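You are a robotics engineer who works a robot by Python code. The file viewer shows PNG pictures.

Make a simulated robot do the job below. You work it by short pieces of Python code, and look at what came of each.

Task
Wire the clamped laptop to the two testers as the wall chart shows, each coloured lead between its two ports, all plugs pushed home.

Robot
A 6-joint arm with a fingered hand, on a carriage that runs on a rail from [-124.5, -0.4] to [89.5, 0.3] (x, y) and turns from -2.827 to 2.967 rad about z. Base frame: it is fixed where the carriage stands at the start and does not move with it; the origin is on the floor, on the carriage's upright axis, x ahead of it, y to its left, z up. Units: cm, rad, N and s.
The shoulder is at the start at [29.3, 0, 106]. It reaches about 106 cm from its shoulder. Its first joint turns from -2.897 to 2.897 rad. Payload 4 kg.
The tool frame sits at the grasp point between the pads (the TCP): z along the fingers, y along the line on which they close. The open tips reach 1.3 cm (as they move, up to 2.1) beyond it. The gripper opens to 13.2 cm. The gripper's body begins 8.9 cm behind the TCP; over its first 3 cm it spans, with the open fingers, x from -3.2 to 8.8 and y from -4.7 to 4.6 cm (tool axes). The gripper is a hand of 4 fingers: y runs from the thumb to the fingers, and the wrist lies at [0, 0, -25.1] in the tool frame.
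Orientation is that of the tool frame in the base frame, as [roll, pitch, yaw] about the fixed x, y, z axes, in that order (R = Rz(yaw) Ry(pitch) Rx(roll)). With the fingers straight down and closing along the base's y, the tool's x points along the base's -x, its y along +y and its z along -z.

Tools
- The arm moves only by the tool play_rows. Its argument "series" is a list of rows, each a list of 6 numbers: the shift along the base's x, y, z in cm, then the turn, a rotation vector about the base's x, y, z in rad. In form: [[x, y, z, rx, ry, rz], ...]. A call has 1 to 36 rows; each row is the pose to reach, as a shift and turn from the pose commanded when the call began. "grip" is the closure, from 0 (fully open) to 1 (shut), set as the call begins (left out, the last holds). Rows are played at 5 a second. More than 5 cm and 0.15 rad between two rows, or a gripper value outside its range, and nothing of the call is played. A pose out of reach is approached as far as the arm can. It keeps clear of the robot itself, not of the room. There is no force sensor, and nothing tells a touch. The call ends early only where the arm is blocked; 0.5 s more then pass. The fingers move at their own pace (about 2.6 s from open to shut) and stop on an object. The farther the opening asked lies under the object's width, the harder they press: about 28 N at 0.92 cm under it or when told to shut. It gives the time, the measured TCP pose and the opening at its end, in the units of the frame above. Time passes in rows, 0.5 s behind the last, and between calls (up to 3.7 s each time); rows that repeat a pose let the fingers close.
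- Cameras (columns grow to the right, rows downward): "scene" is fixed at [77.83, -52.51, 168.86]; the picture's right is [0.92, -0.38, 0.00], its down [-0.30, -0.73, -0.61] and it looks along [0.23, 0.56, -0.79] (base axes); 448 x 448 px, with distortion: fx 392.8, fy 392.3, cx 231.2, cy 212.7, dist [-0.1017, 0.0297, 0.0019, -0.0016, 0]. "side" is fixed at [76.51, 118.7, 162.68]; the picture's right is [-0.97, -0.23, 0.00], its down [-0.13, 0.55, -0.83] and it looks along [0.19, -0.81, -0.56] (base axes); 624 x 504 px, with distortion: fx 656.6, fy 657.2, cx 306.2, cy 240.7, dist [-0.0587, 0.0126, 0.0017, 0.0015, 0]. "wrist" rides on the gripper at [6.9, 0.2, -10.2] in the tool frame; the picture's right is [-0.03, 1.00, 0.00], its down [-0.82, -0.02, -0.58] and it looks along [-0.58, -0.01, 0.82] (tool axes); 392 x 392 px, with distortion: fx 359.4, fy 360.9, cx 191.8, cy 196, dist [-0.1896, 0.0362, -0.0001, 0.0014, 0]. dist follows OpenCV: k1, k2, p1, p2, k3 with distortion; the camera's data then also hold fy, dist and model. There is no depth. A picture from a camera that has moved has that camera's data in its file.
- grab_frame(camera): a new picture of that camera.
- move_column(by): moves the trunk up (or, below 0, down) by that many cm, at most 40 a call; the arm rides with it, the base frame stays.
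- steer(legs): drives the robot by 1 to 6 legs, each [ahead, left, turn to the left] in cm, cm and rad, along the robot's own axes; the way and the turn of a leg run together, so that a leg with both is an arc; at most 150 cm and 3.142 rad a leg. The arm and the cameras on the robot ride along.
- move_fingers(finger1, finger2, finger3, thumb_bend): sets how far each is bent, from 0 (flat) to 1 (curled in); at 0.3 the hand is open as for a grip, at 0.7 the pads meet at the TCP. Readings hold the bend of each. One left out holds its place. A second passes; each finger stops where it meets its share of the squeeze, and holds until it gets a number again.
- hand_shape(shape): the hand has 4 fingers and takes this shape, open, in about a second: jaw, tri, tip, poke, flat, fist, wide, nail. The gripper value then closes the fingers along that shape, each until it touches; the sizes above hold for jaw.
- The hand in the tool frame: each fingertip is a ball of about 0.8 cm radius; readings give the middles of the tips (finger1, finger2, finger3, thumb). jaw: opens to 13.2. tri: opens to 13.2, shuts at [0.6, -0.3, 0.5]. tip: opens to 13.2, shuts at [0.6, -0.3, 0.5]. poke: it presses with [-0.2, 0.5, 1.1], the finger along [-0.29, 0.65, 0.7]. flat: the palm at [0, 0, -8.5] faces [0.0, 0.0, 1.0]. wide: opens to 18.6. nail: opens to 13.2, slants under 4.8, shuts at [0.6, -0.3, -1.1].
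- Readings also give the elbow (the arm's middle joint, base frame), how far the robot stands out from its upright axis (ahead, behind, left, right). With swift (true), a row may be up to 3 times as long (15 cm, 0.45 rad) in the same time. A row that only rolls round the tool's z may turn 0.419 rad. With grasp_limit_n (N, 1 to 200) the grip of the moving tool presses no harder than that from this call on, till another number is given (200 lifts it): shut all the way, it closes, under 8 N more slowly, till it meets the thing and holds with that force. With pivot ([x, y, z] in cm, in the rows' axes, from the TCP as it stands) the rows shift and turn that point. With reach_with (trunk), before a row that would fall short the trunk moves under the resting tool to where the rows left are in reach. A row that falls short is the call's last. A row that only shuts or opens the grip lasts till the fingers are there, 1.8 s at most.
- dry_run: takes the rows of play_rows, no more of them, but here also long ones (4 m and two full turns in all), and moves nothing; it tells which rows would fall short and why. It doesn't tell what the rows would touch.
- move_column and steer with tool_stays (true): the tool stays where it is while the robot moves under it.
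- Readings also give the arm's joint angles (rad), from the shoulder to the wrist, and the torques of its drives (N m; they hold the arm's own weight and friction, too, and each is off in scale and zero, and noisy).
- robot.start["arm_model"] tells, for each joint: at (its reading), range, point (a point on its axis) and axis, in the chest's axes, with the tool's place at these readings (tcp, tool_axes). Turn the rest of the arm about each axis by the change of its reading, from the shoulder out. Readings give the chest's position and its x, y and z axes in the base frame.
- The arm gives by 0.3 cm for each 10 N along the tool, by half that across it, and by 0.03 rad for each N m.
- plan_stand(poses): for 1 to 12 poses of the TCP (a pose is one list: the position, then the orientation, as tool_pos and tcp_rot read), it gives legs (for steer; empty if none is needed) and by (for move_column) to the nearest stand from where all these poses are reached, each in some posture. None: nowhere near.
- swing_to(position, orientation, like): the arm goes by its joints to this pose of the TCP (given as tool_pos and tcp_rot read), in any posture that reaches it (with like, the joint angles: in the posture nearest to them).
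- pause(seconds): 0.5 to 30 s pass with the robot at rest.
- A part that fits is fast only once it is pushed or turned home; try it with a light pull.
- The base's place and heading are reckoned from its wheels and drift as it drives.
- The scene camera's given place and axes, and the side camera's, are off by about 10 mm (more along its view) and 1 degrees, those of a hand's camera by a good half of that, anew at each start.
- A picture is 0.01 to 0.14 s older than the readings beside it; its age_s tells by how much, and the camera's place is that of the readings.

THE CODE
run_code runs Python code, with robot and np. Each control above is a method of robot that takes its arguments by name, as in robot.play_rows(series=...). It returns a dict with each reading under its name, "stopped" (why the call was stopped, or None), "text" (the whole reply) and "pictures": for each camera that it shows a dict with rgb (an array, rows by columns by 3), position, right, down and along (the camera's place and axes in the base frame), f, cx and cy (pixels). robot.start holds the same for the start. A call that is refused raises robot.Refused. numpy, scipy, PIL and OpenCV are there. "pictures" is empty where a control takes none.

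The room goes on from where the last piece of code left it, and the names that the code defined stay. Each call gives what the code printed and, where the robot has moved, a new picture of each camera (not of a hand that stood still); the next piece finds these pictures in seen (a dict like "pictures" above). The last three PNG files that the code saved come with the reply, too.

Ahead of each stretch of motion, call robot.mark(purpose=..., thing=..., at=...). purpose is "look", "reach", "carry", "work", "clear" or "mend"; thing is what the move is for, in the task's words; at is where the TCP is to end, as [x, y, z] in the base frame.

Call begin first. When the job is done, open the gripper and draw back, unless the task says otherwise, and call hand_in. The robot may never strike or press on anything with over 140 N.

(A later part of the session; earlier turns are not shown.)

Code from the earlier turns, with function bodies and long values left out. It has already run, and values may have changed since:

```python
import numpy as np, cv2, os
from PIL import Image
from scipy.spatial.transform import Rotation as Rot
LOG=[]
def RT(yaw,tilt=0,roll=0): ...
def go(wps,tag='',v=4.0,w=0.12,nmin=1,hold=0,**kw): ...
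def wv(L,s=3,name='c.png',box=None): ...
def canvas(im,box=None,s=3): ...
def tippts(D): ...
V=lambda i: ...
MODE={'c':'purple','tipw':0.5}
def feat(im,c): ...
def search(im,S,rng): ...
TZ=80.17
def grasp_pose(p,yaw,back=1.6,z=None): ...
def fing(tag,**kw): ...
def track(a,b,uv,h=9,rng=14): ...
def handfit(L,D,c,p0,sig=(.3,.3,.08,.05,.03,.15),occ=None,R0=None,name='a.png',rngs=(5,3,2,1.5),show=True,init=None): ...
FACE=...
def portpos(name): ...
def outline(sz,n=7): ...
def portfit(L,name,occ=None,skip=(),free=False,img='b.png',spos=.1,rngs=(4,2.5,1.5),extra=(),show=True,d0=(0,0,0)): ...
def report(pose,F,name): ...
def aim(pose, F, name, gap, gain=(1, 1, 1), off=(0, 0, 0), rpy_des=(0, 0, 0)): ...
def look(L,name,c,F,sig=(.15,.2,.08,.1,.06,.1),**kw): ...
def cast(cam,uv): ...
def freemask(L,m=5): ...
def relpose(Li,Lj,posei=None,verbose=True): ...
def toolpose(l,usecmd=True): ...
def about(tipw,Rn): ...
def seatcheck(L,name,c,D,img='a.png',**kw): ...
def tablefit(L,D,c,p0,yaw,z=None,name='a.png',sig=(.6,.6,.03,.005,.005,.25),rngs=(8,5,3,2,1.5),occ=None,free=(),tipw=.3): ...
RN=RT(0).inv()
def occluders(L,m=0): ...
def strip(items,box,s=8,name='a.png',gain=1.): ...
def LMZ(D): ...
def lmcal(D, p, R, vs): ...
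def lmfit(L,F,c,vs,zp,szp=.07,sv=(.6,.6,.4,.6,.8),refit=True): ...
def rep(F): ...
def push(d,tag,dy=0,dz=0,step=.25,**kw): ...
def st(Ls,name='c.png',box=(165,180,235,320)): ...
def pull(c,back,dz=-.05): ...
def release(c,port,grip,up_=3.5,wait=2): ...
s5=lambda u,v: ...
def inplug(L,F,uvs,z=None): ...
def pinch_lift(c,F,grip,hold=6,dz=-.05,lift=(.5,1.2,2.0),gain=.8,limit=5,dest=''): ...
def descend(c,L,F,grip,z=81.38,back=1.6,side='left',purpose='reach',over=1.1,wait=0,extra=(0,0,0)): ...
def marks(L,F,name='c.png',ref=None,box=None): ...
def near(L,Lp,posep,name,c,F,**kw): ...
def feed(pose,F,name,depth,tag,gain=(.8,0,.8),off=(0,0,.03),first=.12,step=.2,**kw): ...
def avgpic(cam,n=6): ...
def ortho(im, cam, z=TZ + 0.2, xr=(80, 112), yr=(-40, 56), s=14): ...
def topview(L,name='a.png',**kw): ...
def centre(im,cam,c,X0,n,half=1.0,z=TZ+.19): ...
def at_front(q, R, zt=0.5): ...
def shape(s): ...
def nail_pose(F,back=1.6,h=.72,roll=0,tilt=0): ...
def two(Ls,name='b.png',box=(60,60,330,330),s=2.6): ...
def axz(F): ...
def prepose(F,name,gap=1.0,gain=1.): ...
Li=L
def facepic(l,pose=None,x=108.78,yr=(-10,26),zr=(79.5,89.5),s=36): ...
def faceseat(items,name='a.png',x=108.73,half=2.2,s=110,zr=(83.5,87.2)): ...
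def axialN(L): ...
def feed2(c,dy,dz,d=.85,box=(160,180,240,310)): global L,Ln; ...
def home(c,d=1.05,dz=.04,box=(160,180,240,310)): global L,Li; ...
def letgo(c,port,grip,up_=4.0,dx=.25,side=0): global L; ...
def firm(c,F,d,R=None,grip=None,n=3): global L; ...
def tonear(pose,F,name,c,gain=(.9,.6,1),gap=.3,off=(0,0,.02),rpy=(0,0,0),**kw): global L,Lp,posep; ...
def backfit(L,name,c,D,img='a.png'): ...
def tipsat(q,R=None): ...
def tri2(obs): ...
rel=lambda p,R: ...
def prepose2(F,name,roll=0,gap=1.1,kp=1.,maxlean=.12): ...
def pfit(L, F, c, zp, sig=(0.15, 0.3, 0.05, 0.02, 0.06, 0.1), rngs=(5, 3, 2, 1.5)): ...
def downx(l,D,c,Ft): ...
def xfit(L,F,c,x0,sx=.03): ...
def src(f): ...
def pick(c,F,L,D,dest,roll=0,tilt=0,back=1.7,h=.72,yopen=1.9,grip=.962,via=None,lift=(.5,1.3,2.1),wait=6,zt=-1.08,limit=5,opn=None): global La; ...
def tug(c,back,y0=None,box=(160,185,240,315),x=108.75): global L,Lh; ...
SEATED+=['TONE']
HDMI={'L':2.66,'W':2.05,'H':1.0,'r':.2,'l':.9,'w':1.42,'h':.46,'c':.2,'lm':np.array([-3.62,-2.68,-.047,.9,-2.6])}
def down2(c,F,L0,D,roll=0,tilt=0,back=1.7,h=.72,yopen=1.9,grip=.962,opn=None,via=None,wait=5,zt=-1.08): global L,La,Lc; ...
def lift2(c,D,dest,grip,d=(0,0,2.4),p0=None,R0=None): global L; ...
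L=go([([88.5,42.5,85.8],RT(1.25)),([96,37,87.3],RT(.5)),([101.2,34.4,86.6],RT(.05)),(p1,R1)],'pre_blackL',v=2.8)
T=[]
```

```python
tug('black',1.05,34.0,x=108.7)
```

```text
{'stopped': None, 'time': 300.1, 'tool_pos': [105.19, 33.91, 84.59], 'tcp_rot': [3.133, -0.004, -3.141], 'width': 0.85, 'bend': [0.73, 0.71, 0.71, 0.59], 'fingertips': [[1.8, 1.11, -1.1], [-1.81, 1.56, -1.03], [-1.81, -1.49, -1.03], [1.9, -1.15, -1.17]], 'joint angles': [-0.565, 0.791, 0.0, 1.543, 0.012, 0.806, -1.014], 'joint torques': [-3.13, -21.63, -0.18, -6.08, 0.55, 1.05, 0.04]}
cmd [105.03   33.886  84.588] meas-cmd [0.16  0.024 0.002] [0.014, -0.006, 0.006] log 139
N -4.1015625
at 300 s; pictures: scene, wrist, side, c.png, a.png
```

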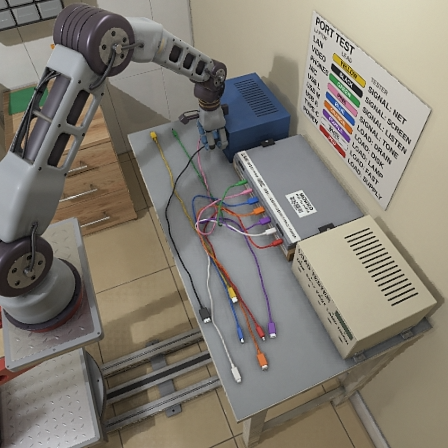

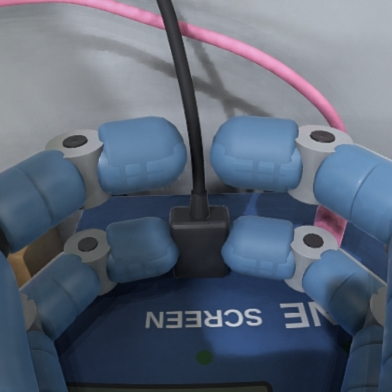

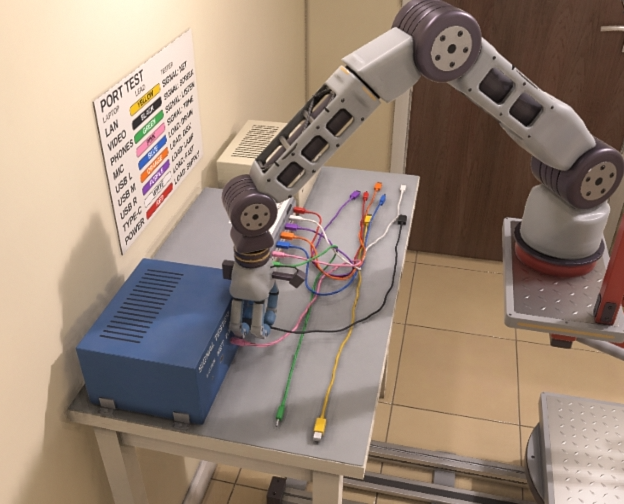

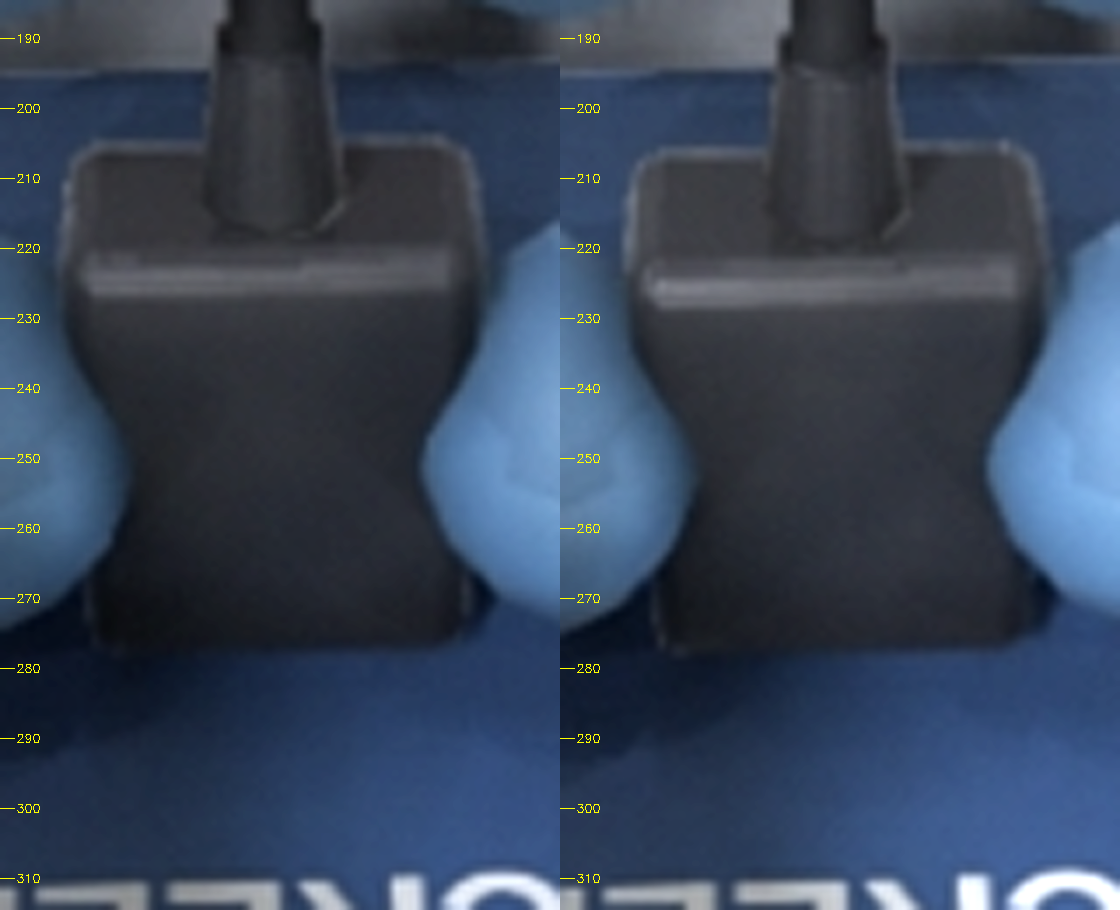

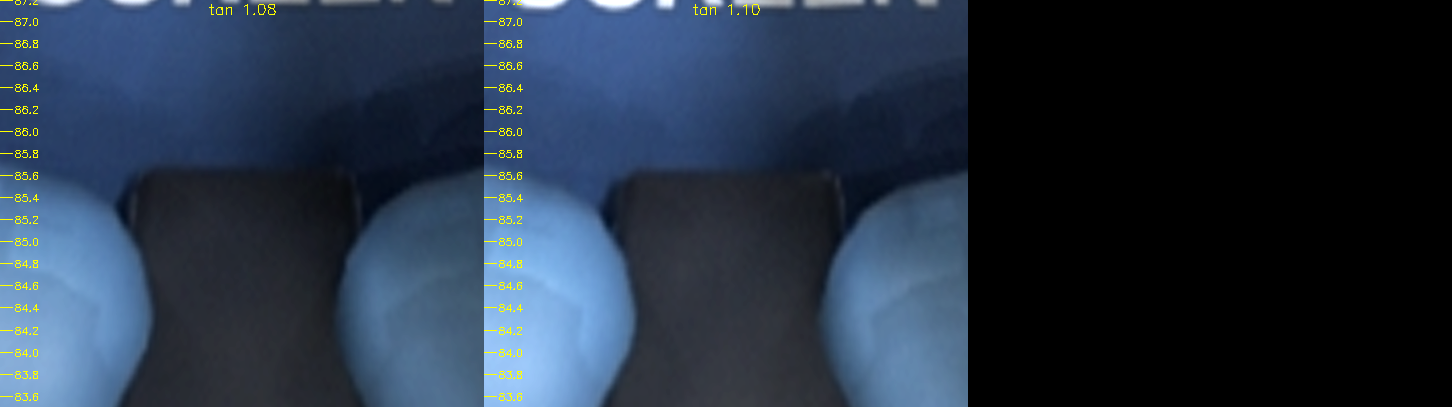

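```python
FACE['sig'].update(x=108.67,z=85.29)
letgo('black','SCREEN',.812,dx=.15,up_=3.4);SEATED+=['SCREEN'];faceseat([(L,34.0),(L,38.6)],x=108.7)
```

```text
{'stopped': None, 'time': 302.0, 'tool_pos': [103.74, 34.0, 88.14], 'tcp_rot': [-3.141, -0.006, 3.141], 'width': 2.15, 'bend': [0.68, 0.69, 0.69, 0.52], 'fingertips': [[1.83, 2.08, -1.08], [-1.81, 1.96, -1.2], [-1.72, -1.93, -1.07], [1.91, -2.06, -1.12]], 'joint angles': [-0.579, 0.723, 0.0, 1.574, 0.005, 0.852, -0.993], 'joint torques': [0.27, -23.26, 0.04, -10.86, 0.1, 0.0, 0.0]}
cmd [103.83   33.886  87.988] meas-cmd [-0.09   0.114  0.152] [0.004, -0.004, 0.005] log 140
at 302 s; pictures: scene, wrist, side, b.png, c.png, a.png
```

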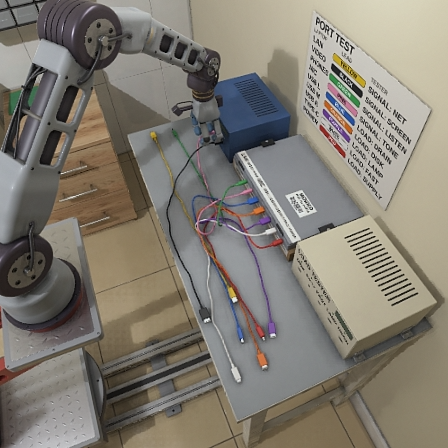

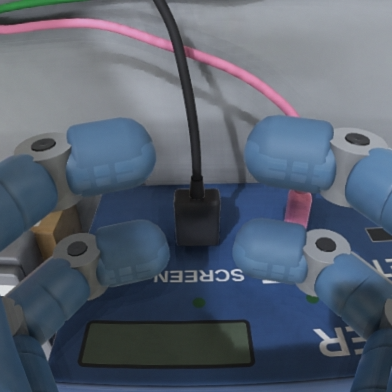

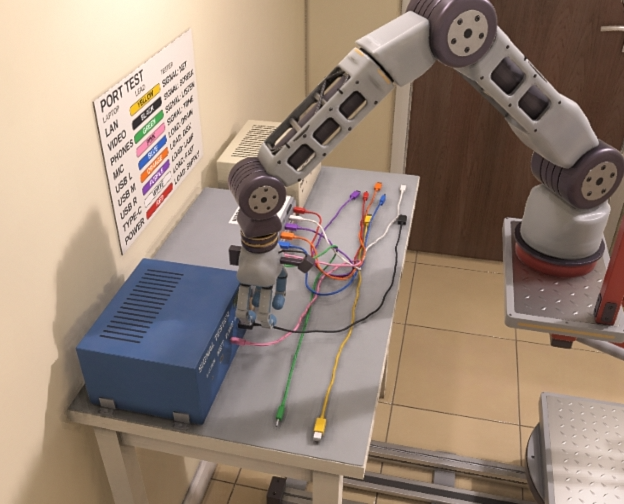

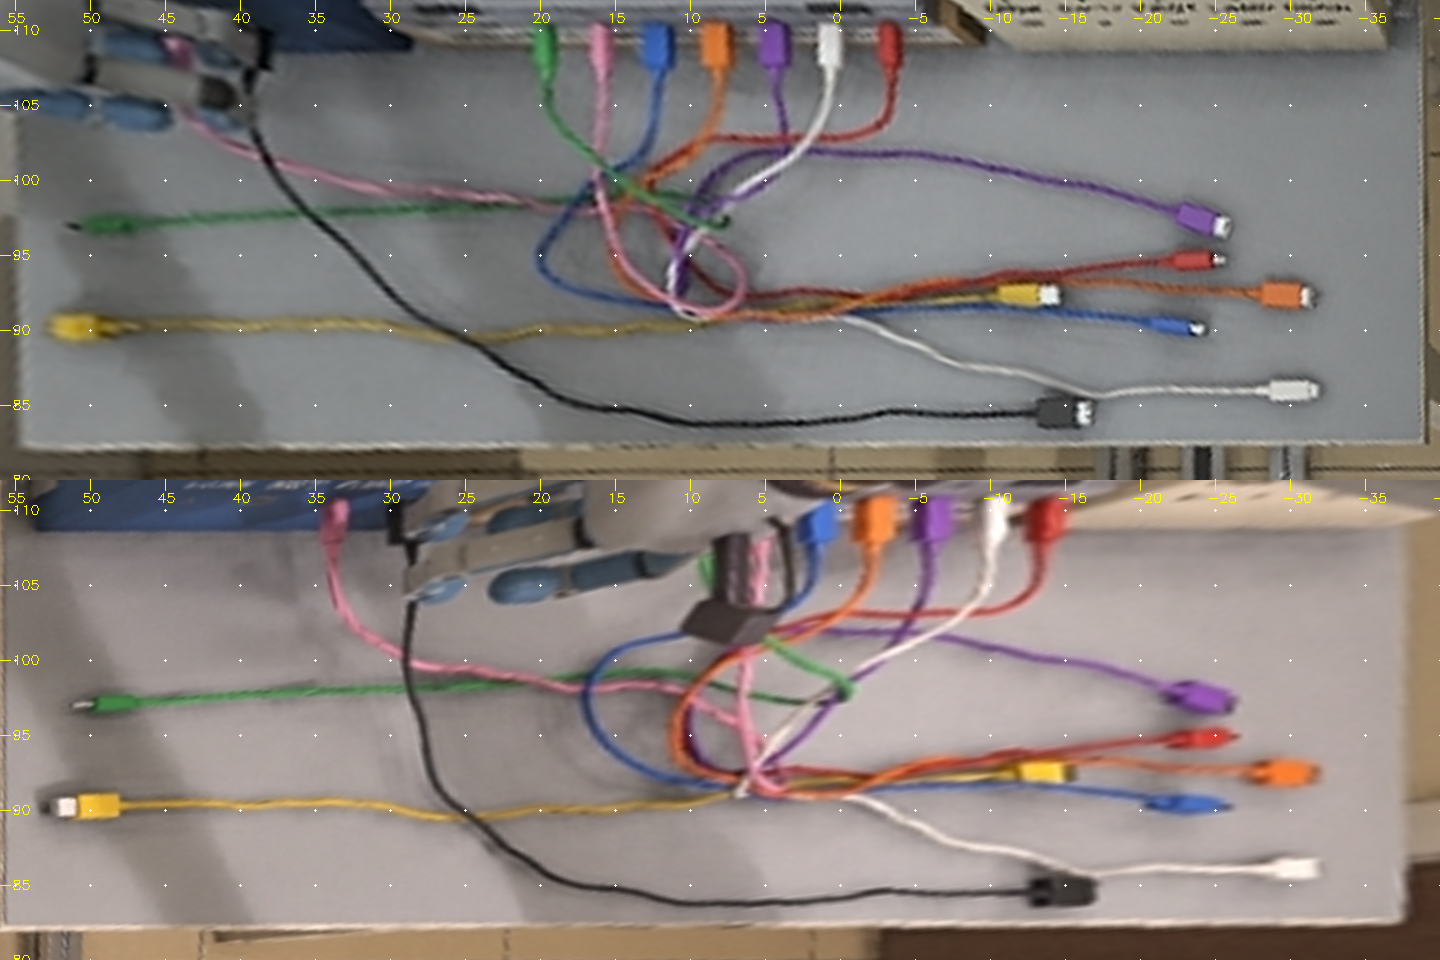

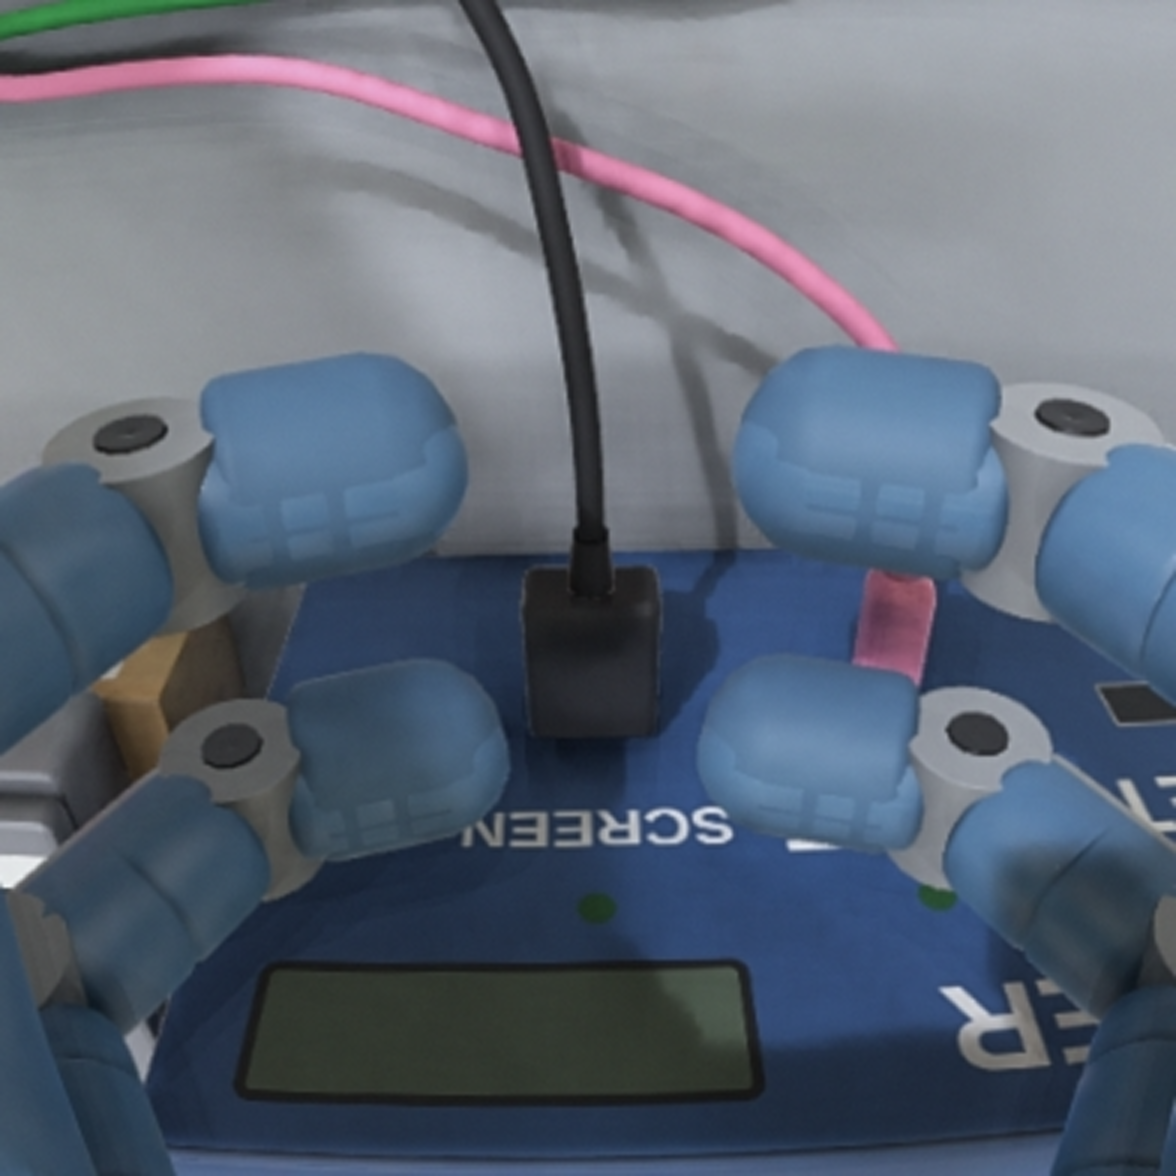

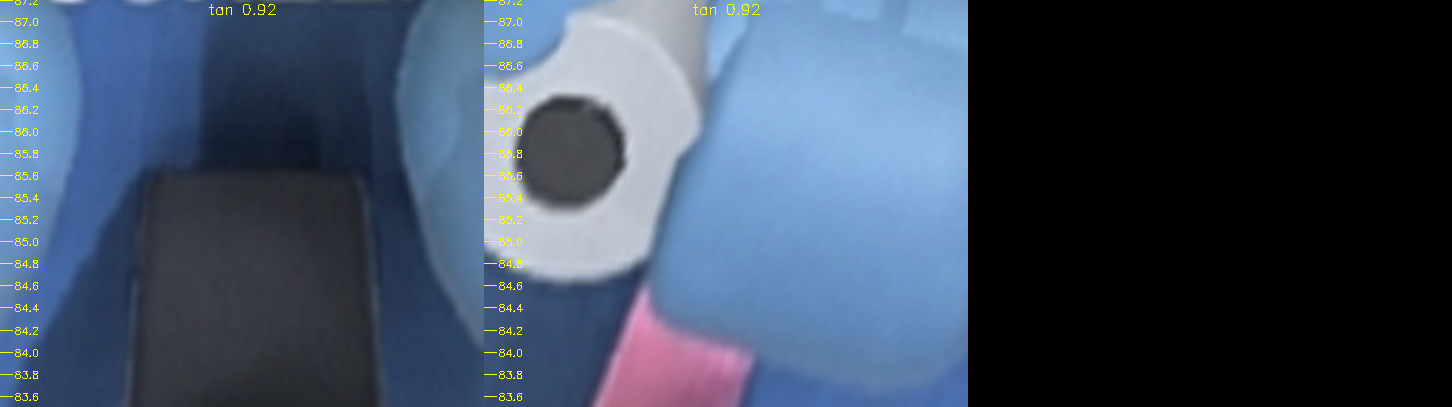

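```python
R=RT(-np.pi/2);g=at_front([84.65,-14.0,TZ+3.7],R,-1.08)
robot.mark(purpose='reach',thing='black lead, right plug',at=(g+[0,0,-2.4]).tolist());MODE['tipw']=.3
L=go([([100,28.5,90],RT(-.15)),([90,5,90.3],RT(-1.0)),([85.3,-9.5,86.5],RT(-1.5)),(g,R)],'hover_blackR',grip=.775,grasp_limit_n=200)
Ft=tablefit(L,HDMI,'black',[84.6,-15.75],-np.pi/2);wv(L)
```

```text
{'stopped': None, 'time': 305.9, 'tool_pos': [84.65, -12.12, 82.85], 'tcp_rot': [-3.139, 0.0, 1.576], 'width': 2.82, 'bend': [0.66, 0.66, 0.66, 0.5], 'fingertips': [[1.81, 2.31, -1.11], [-1.71, 2.25, -1.12], [-1.85, -2.34, -1.1], [1.91, -2.33, -1.13]], 'joint angles': [0.361, 0.417, 0.0, 2.456, 0.007, 0.271, -0.374], 'joint torques': [-0.5, -14.21, -0.17, -5.6, 0.03, -0.04, 0.07]}
cmd [ 84.65 -12.2   82.79] meas-cmd [0.   0.08 0.06] [-0.0, 0.003, 0.005] log 141
{'L': 2.67, 'W': 1.94, 'H': 1.06, 'r': 0.2, 'l': 0.79, 'w': 1.4, 'h': 0.45, 'c': 0.2, 't': 0.0} p [ 84.603 -15.99   80.738] rpy [ 0.    -0.001 -1.56 ] sd [0.021 0.011 0.024 0.005 0.005 0.006] rms 0.18
at 306 s; pictures: scene, wrist, side, a.png, c.png
```

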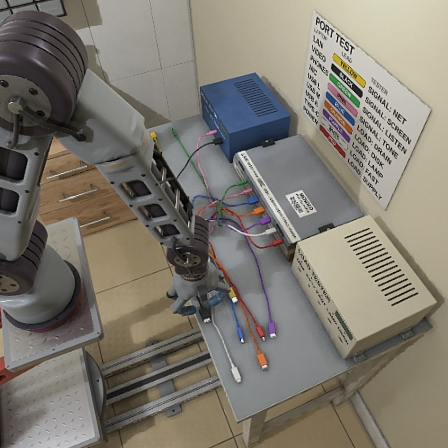

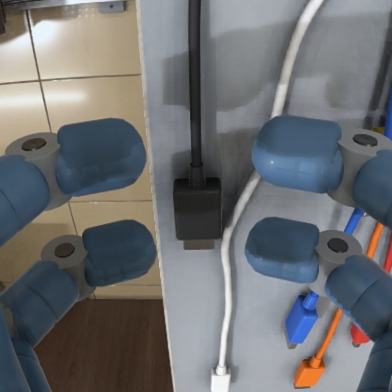

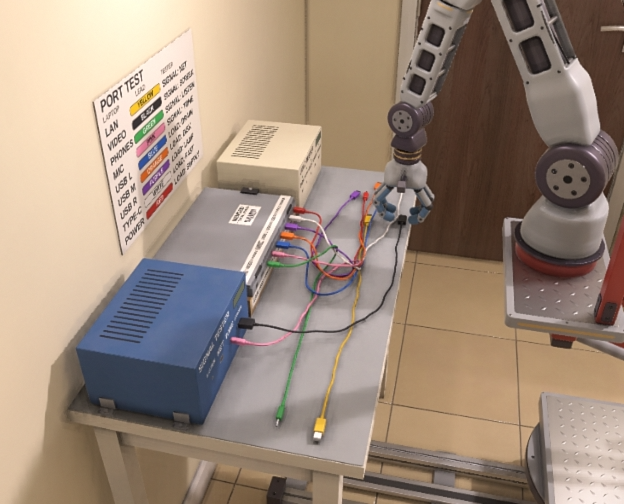

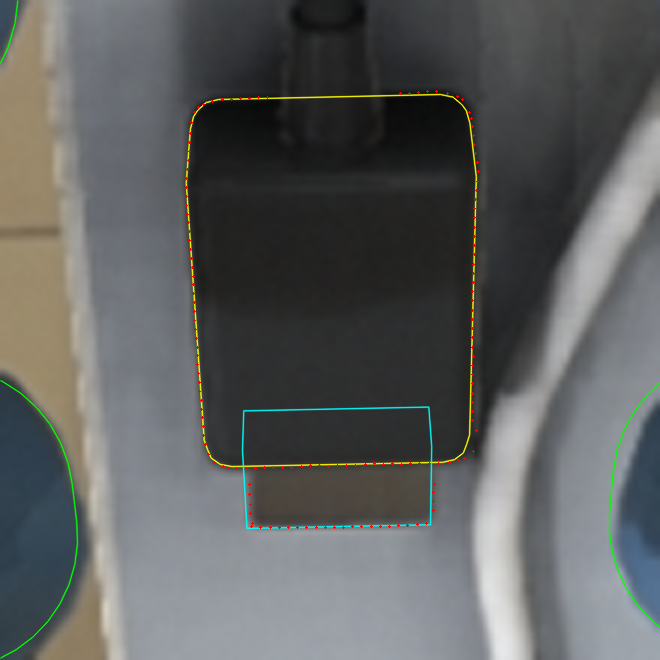

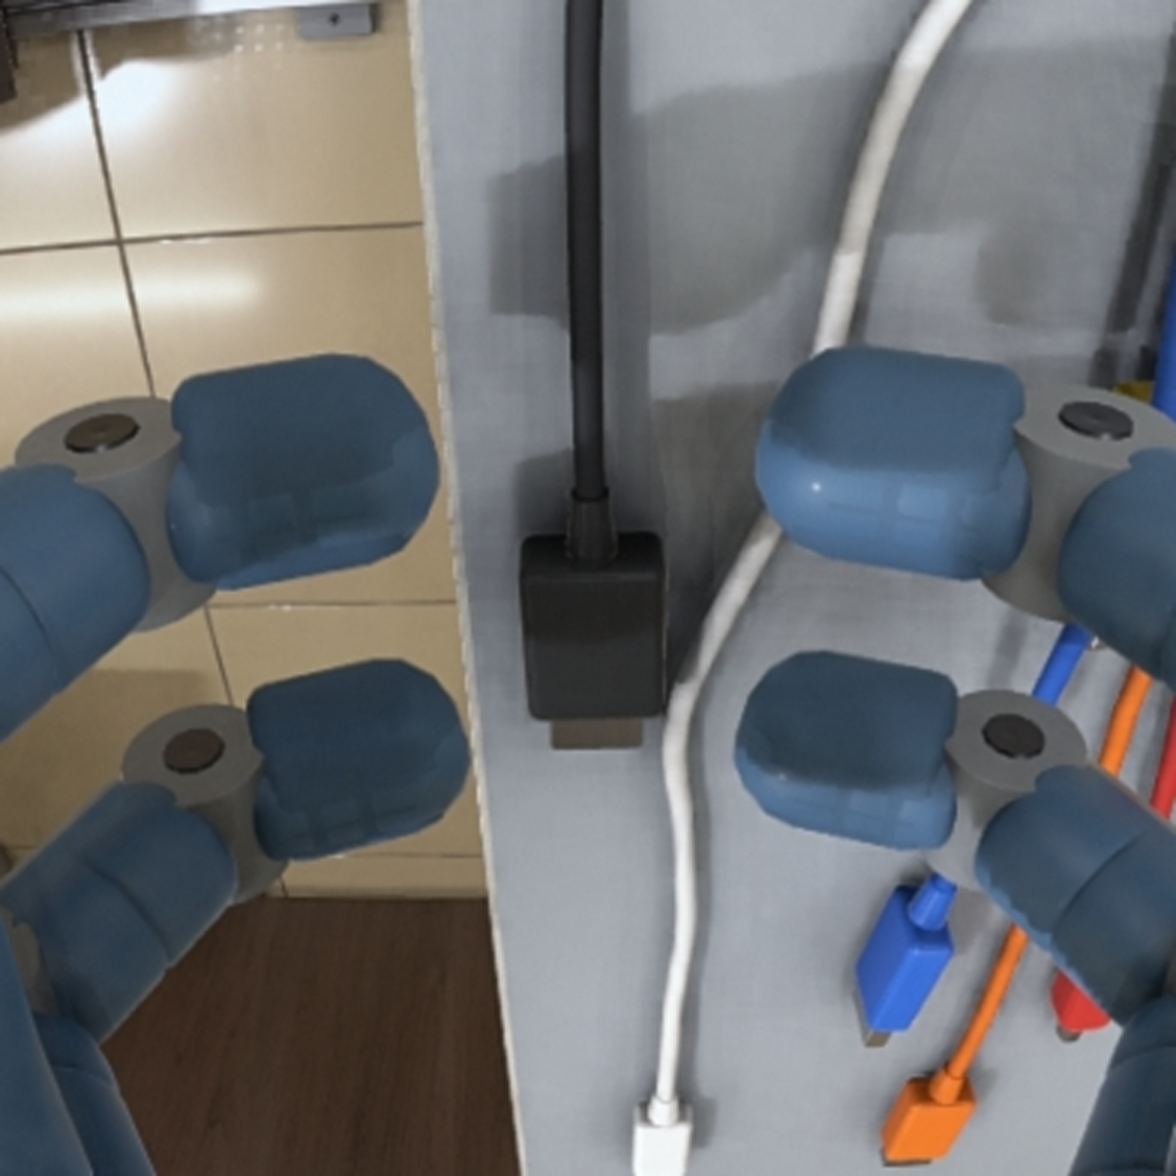

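```python
Ft_k=Ft
down2('black',Ft,L,HDMI,roll=-.05,h=1.1,yopen=2.3,back=1.65,grip=.95,wait=4)
F=handfit(L,HDMI,'black',[-3.45,0,-.45],sig=(.3,.3,.1,.1,.03,.1),occ=occluders(L),R0=RN*Rot.from_euler('x',.05))
```

```text
{'stopped': None, 'time': 307.2, 'tool_pos': [84.5, -12.52, 80.32], 'tcp_rot': [-3.096, -0.002, 1.586], 'width': 2.82, 'bend': [0.66, 0.66, 0.66, 0.5], 'fingertips': [[1.81, 2.31, -1.11], [-1.71, 2.25, -1.12], [-1.85, -2.34, -1.1], [1.91, -2.33, -1.13]], 'joint angles': [0.361, 0.499, 0.0, 2.428, -0.059, 0.257, -0.319], 'joint torques': [0.23, -15.58, -0.39, -3.98, 0.02, -0.09, 0.0]}
cmd [ 84.517 -12.619  80.276] meas-cmd [-0.017  0.099  0.044] [0.002, -0.004, 0.004] log 142
{'stopped': None, 'time': 313.0, 'tool_pos': [84.5, -12.52, 80.32], 'tcp_rot': [-3.099, 0.001, 1.588], 'width': 1.18, 'bend': [0.75, 0.71, 0.71, 0.57], 'fingertips': [[1.84, 0.71, -1.35], [-1.83, 1.57, -1.05], [-1.8, -1.48, -1.08], [1.93, -1.18, -1.3]], 'joint angles': [0.361, 0.499, 0.0, 2.429, -0.063, 0.255, -0.318], 'joint torques': [0.04, -15.23, -0.26, -4.53, 0.05, 0.01, 0.03]}
cmd [ 84.517 -12.619  80.218] meas-cmd [-0.017  0.099  0.102] [-0.001, -0.007, 0.007] log 143
in hand p [-3.395  0.01  -0.478] rpy(level hand) [0.054 0.028 0.004] sd [0.049 0.013 0.046 0.016 0.01  0.009] rms 0.19
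at 313 s; pictures: scene, wrist, side, b.png, a.png
```

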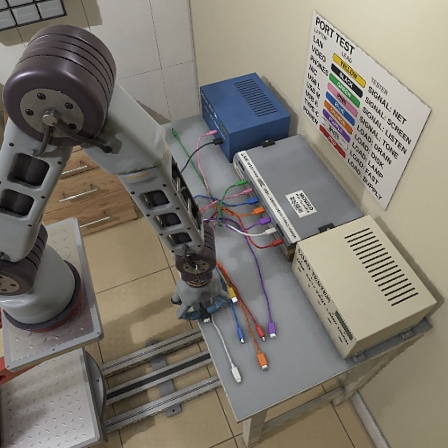

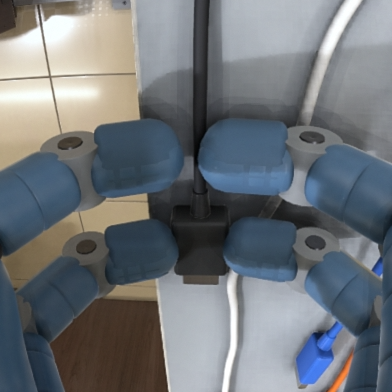

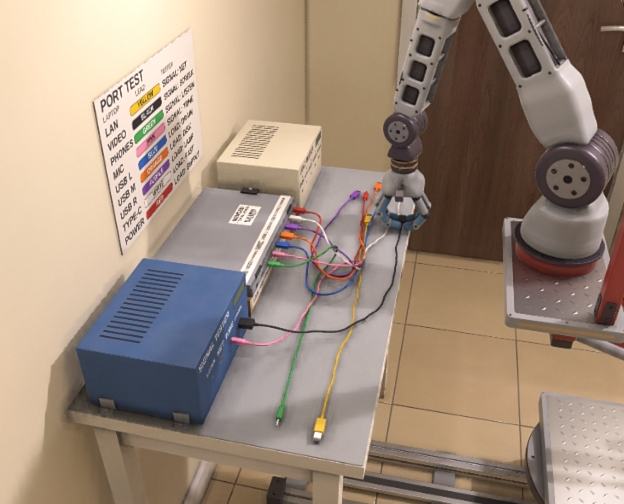

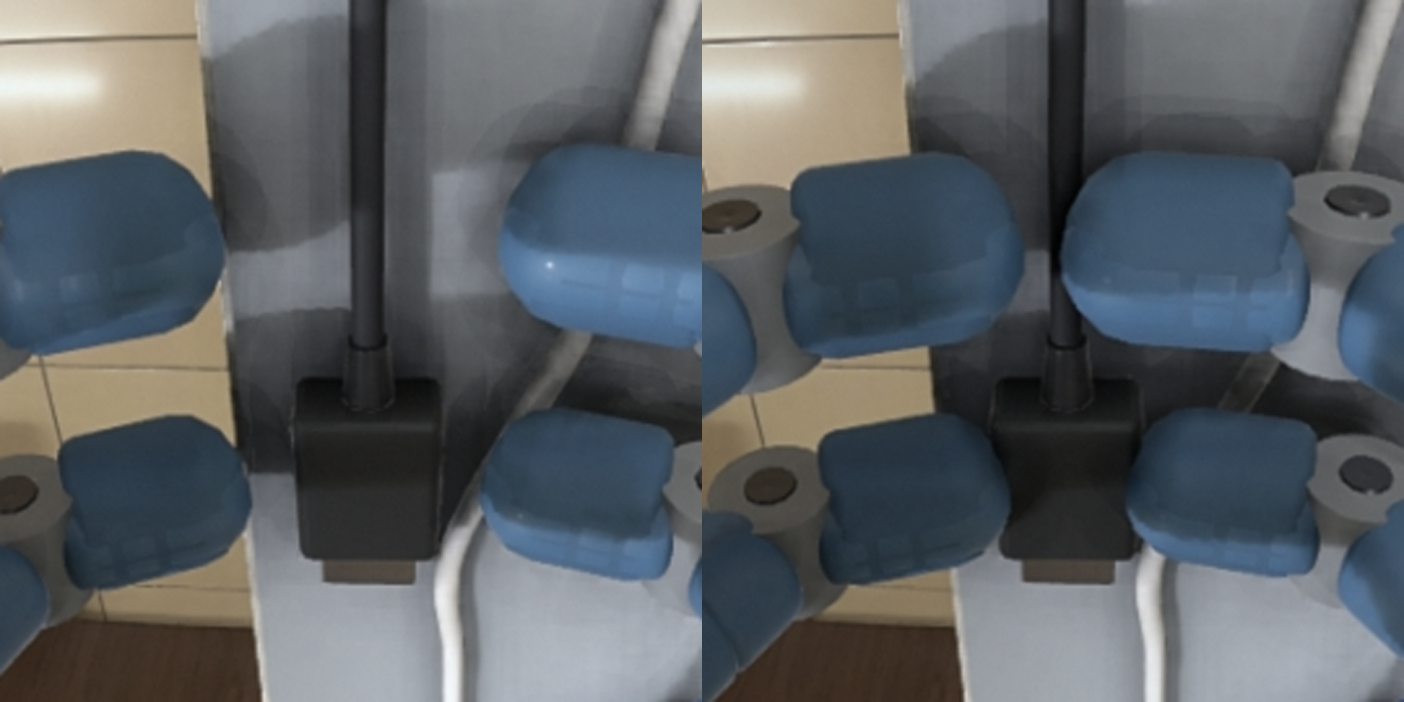

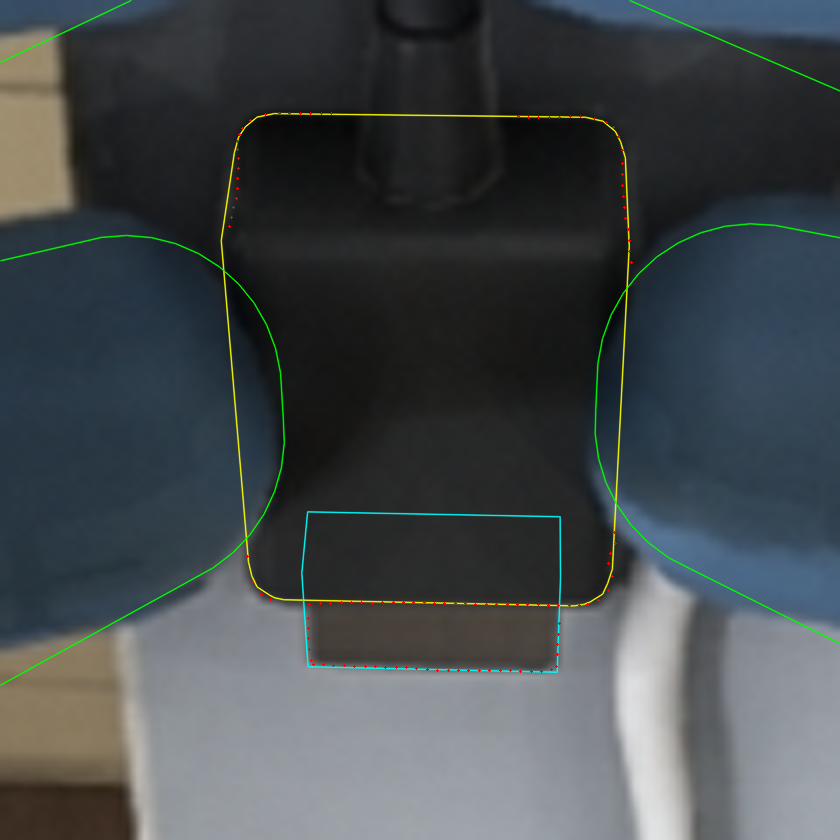

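```python
F=lift2('black',HDMI,'VIDEO',.95,d=(.5,.6,2.4),p0=[-3.42,0,-.3],R0=RN*Rot.from_euler('x',.05));marks(L,F,ref=Lc)
```

```text
{'stopped': None, 'time': 314.5, 'tool_pos': [84.94, -11.9, 82.55], 'tcp_rot': [-3.099, 0.001, 1.588], 'width': 1.01, 'bend': [0.77, 0.71, 0.71, 0.9], 'fingertips': [[1.77, 0.47, -1.44], [-1.78, 1.46, -1.08], [-1.8, -1.48, -1.08], [1.88, -1.06, -1.41]], 'joint angles': [0.342, 0.436, 0.0, 2.421, -0.045, 0.326, -0.312], 'joint torques': [0.06, -14.07, -0.07, -5.7, 0.17, 0.03, 0.0]}
cmd [ 85.017 -12.019  82.618] meas-cmd [-0.077  0.119 -0.068] [-0.001, -0.007, 0.007] log 144
in hand p [-3.396  0.03  -0.365] rpy(level hand) [0.116 0.026 0.001] sd [0.032 0.01  0.031 0.013 0.008 0.005] rms 0.18
axis z -0.4060555756639602
model marks [192.102 216.551 272.617 281.222 203.067]
at 314 s; pictures: scene, wrist, side, b.png, a.png, c.png
```

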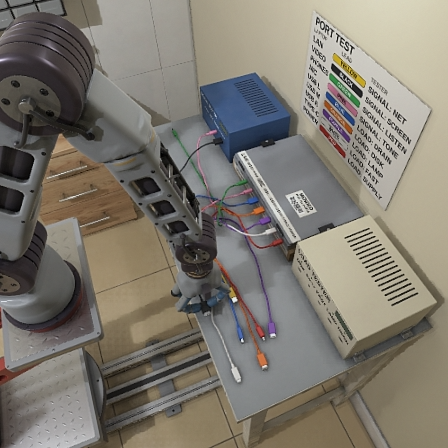

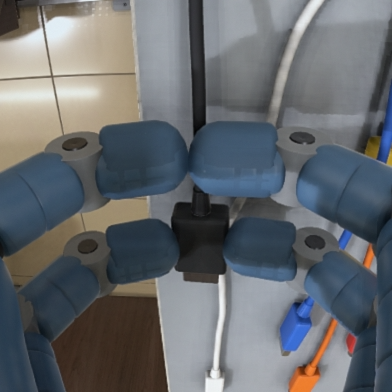

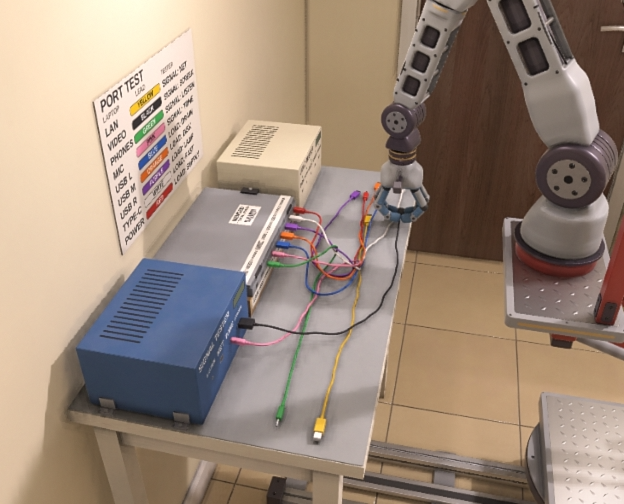

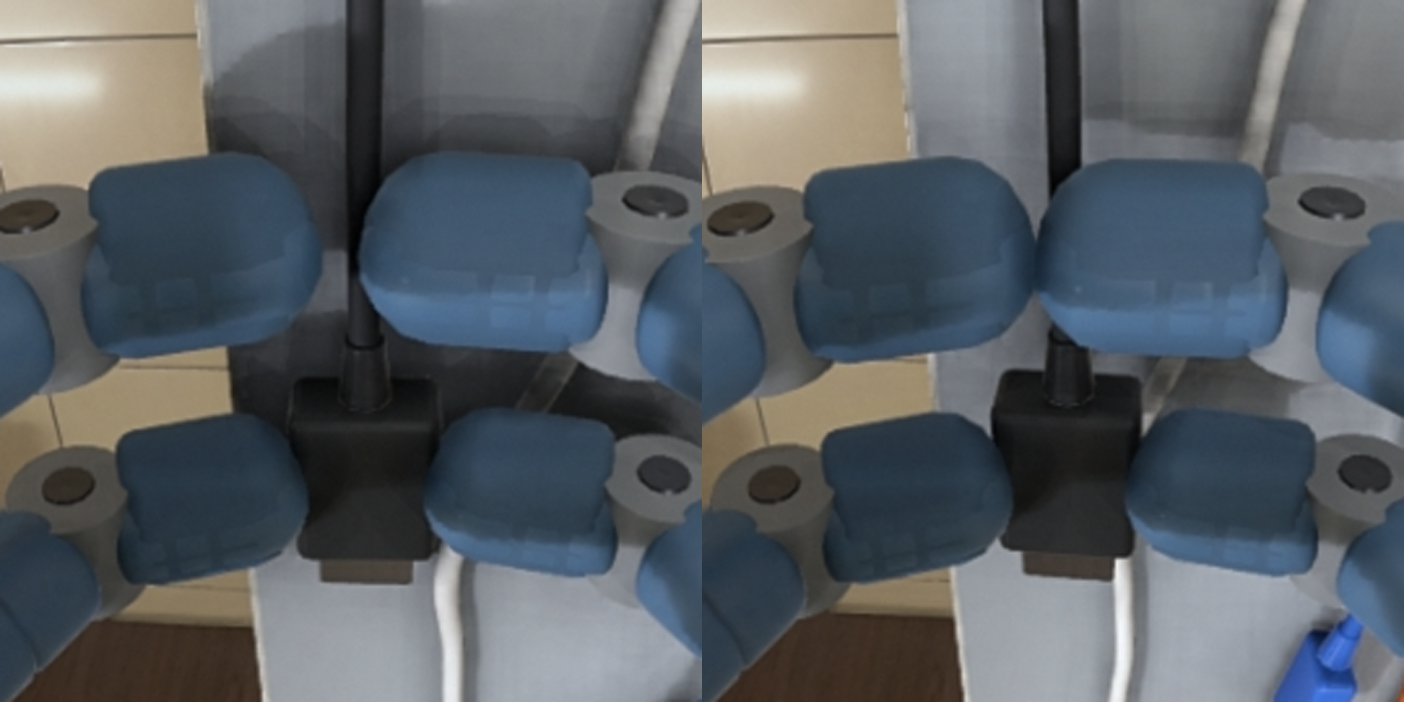

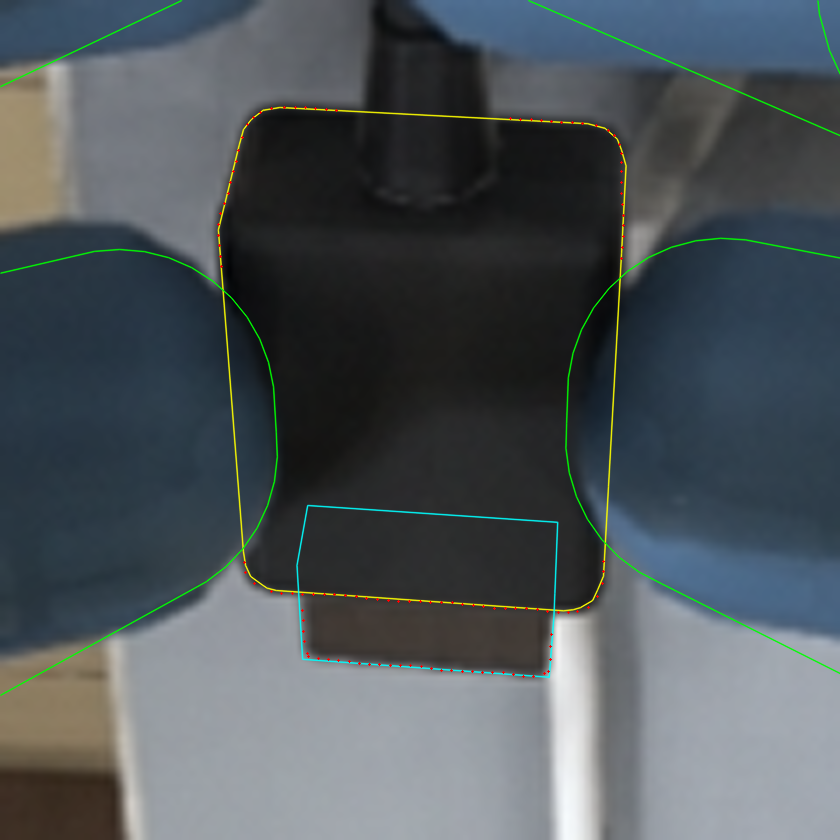

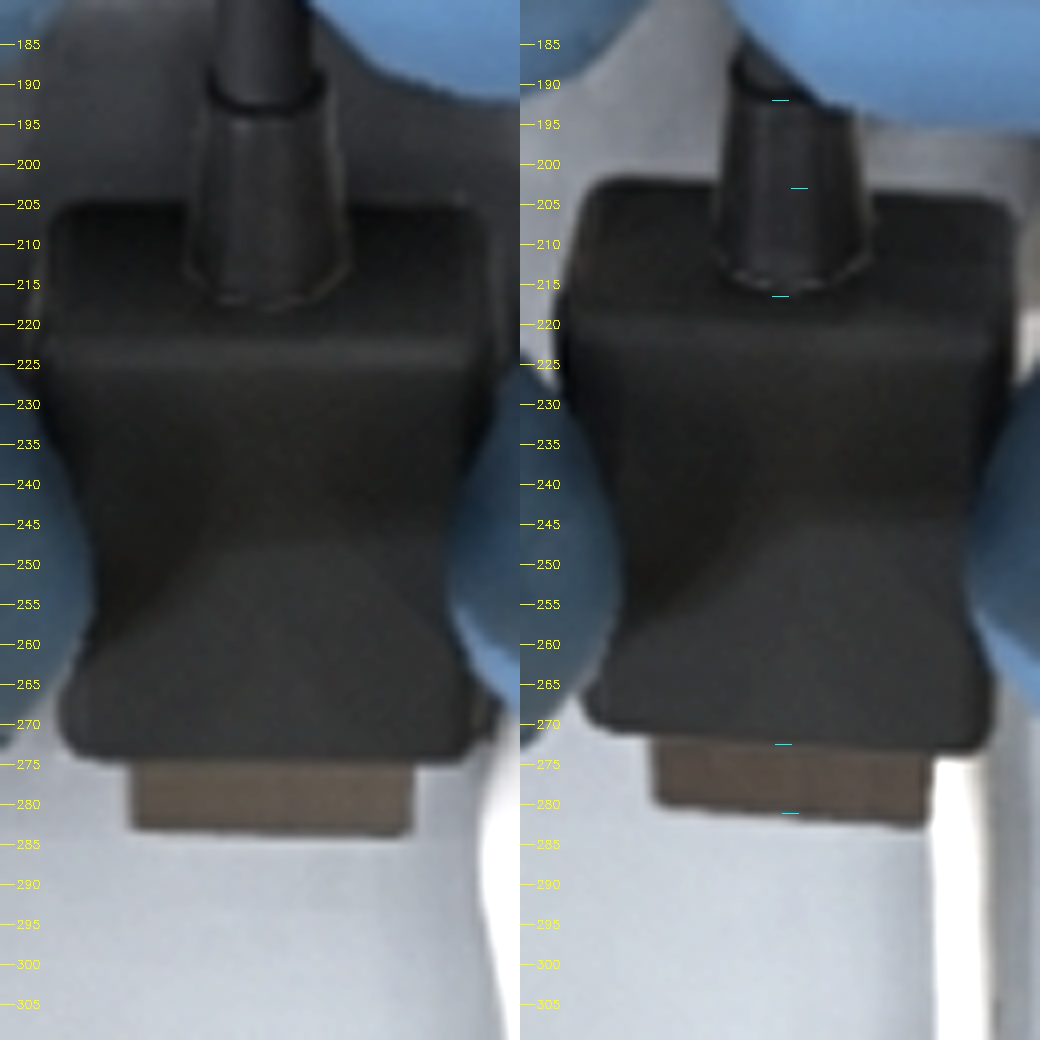

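```python
r=robot.grab_frame(camera='wrist');l2=dict(L);l2['p']=dict(L['p']);l2['p']['wrist']=r['pictures']['wrist'];print(r.get('time'),r.get('fingertips'))
if 'fingertips' in r: l2['r']={**L['r'],'fingertips':r['fingertips']}
F=handfit(l2,HDMI,'black',F['p'],sig=(.04,.2,.1,.1,.05,.1),occ=occluders(l2),R0=F['R'],rngs=(3,2,1.5));marks(l2,F,ref=L)
```

```text
None None
in hand p [-3.389  0.031 -0.371] rpy(level hand) [0.119 0.027 0.001] sd [0.028 0.01  0.026 0.013 0.007 0.006] rms 0.17
model marks [192.138 216.592 272.638 281.223 203.071]
at 314 s; pictures: a.png, c.png
```

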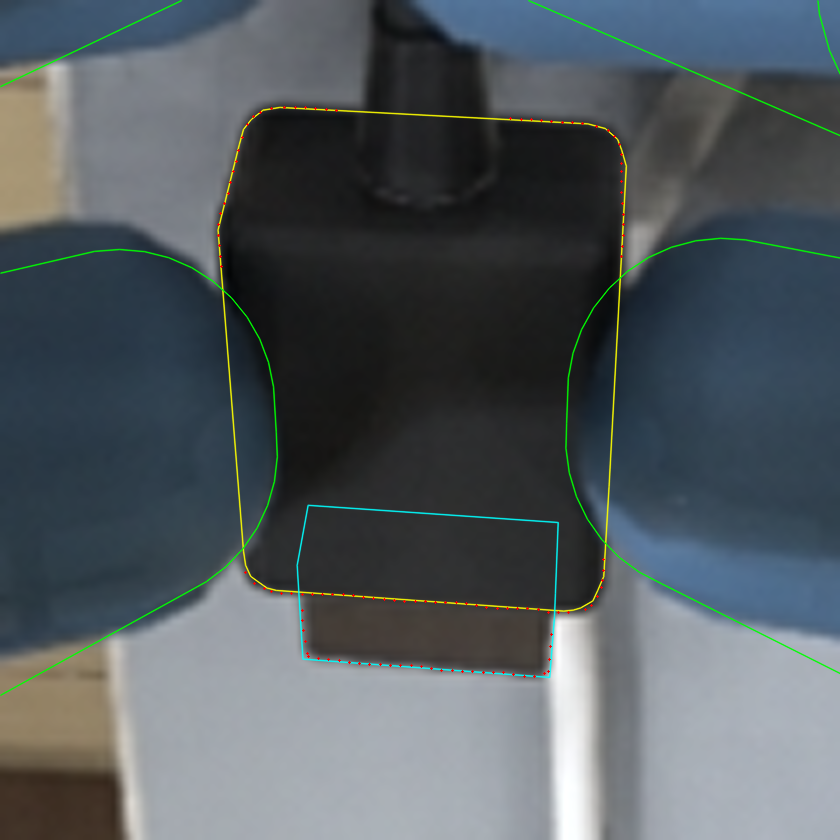

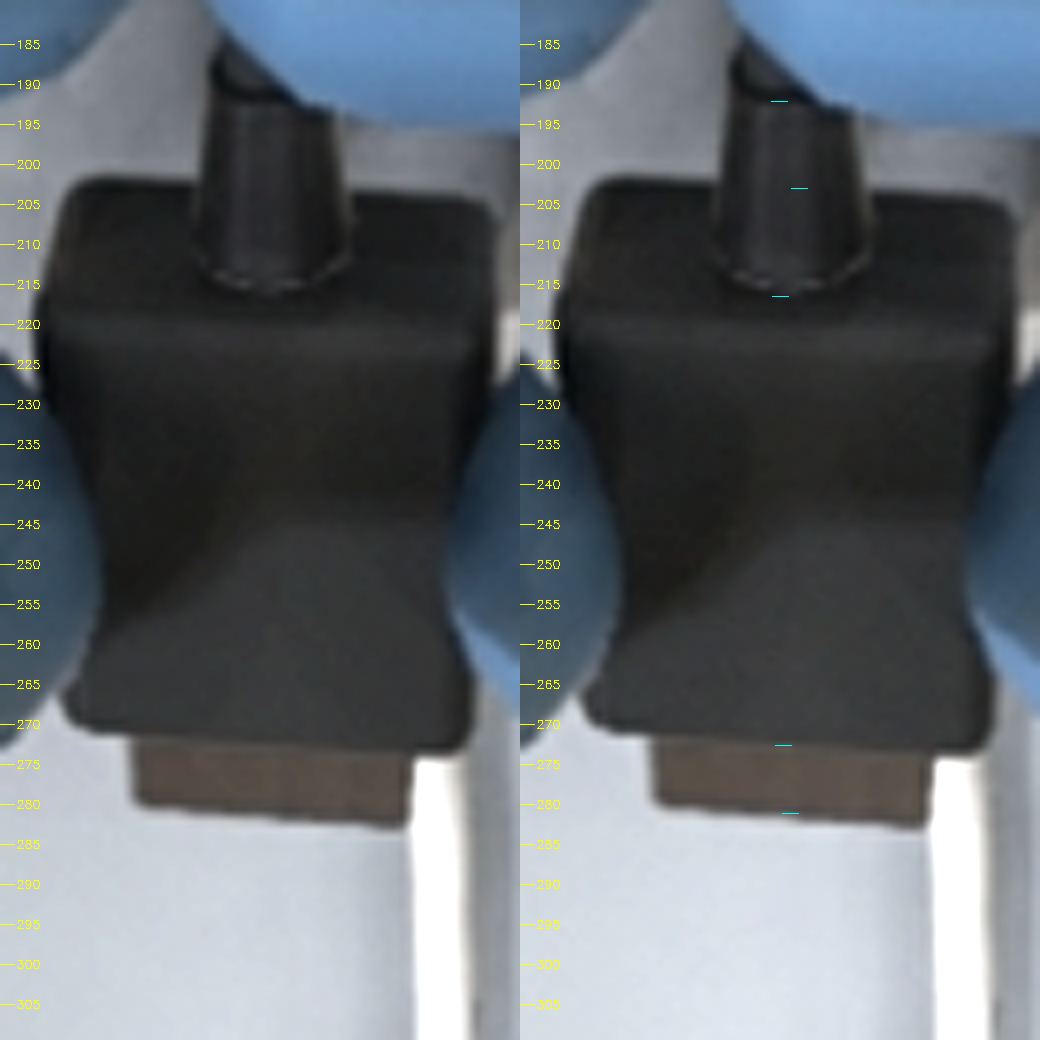

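```python
p1,R1=prepose2(F,'VIDEO',roll=-F['rpy'][0],gap=1.15);print(p1)
L=go([([87.5,-7.5,86.5],RT(-1.2,0,-.06)),([91,4,90.3],RT(-.6,0,-.09)),([96,15.5,90.3],RT(-.15,0,-.11)),(p1+[-1.2,0,3.0],R1)],'over_blackR',v=3.2)
F=handfit(L,HDMI,'black',F['p'],sig=(.04,.2,.15,.15,.08,.1),occ=occluders(L),R0=F['R']);print(axz(F));topview(L,'b.png',s=15)
```

```text
[103.412  19.069  84.814]
{'stopped': None, 'time': 318.4, 'tool_pos': [102.18, 19.13, 87.78], 'tcp_rot': [-3.023, 0.022, -3.138], 'width': 0.95, 'bend': [0.77, 0.71, 0.71, 0.9], 'fingertips': [[1.78, 0.37, -1.44], [-1.78, 1.46, -1.08], [-1.77, -1.54, -1.04], [1.76, -0.93, -1.41]], 'joint angles': [-0.419, 0.588, 0.0, 1.857, -0.176, 0.731, -1.021], 'joint torques': [0.09, -20.63, -0.34, -9.33, -0.08, -0.08, 0.11]}
cmd [102.212  19.069  87.814] meas-cmd [-0.032  0.061 -0.034] [0.0, 0.005, 0.002] log 145
in hand p [-3.407  0.016 -0.373] rpy(level hand) [0.139 0.015 0.002] sd [0.029 0.01  0.025 0.012 0.007 0.006] rms 0.17
-0.3971568640664304
at 318 s; pictures: scene, wrist, side, a.png, b.png
```

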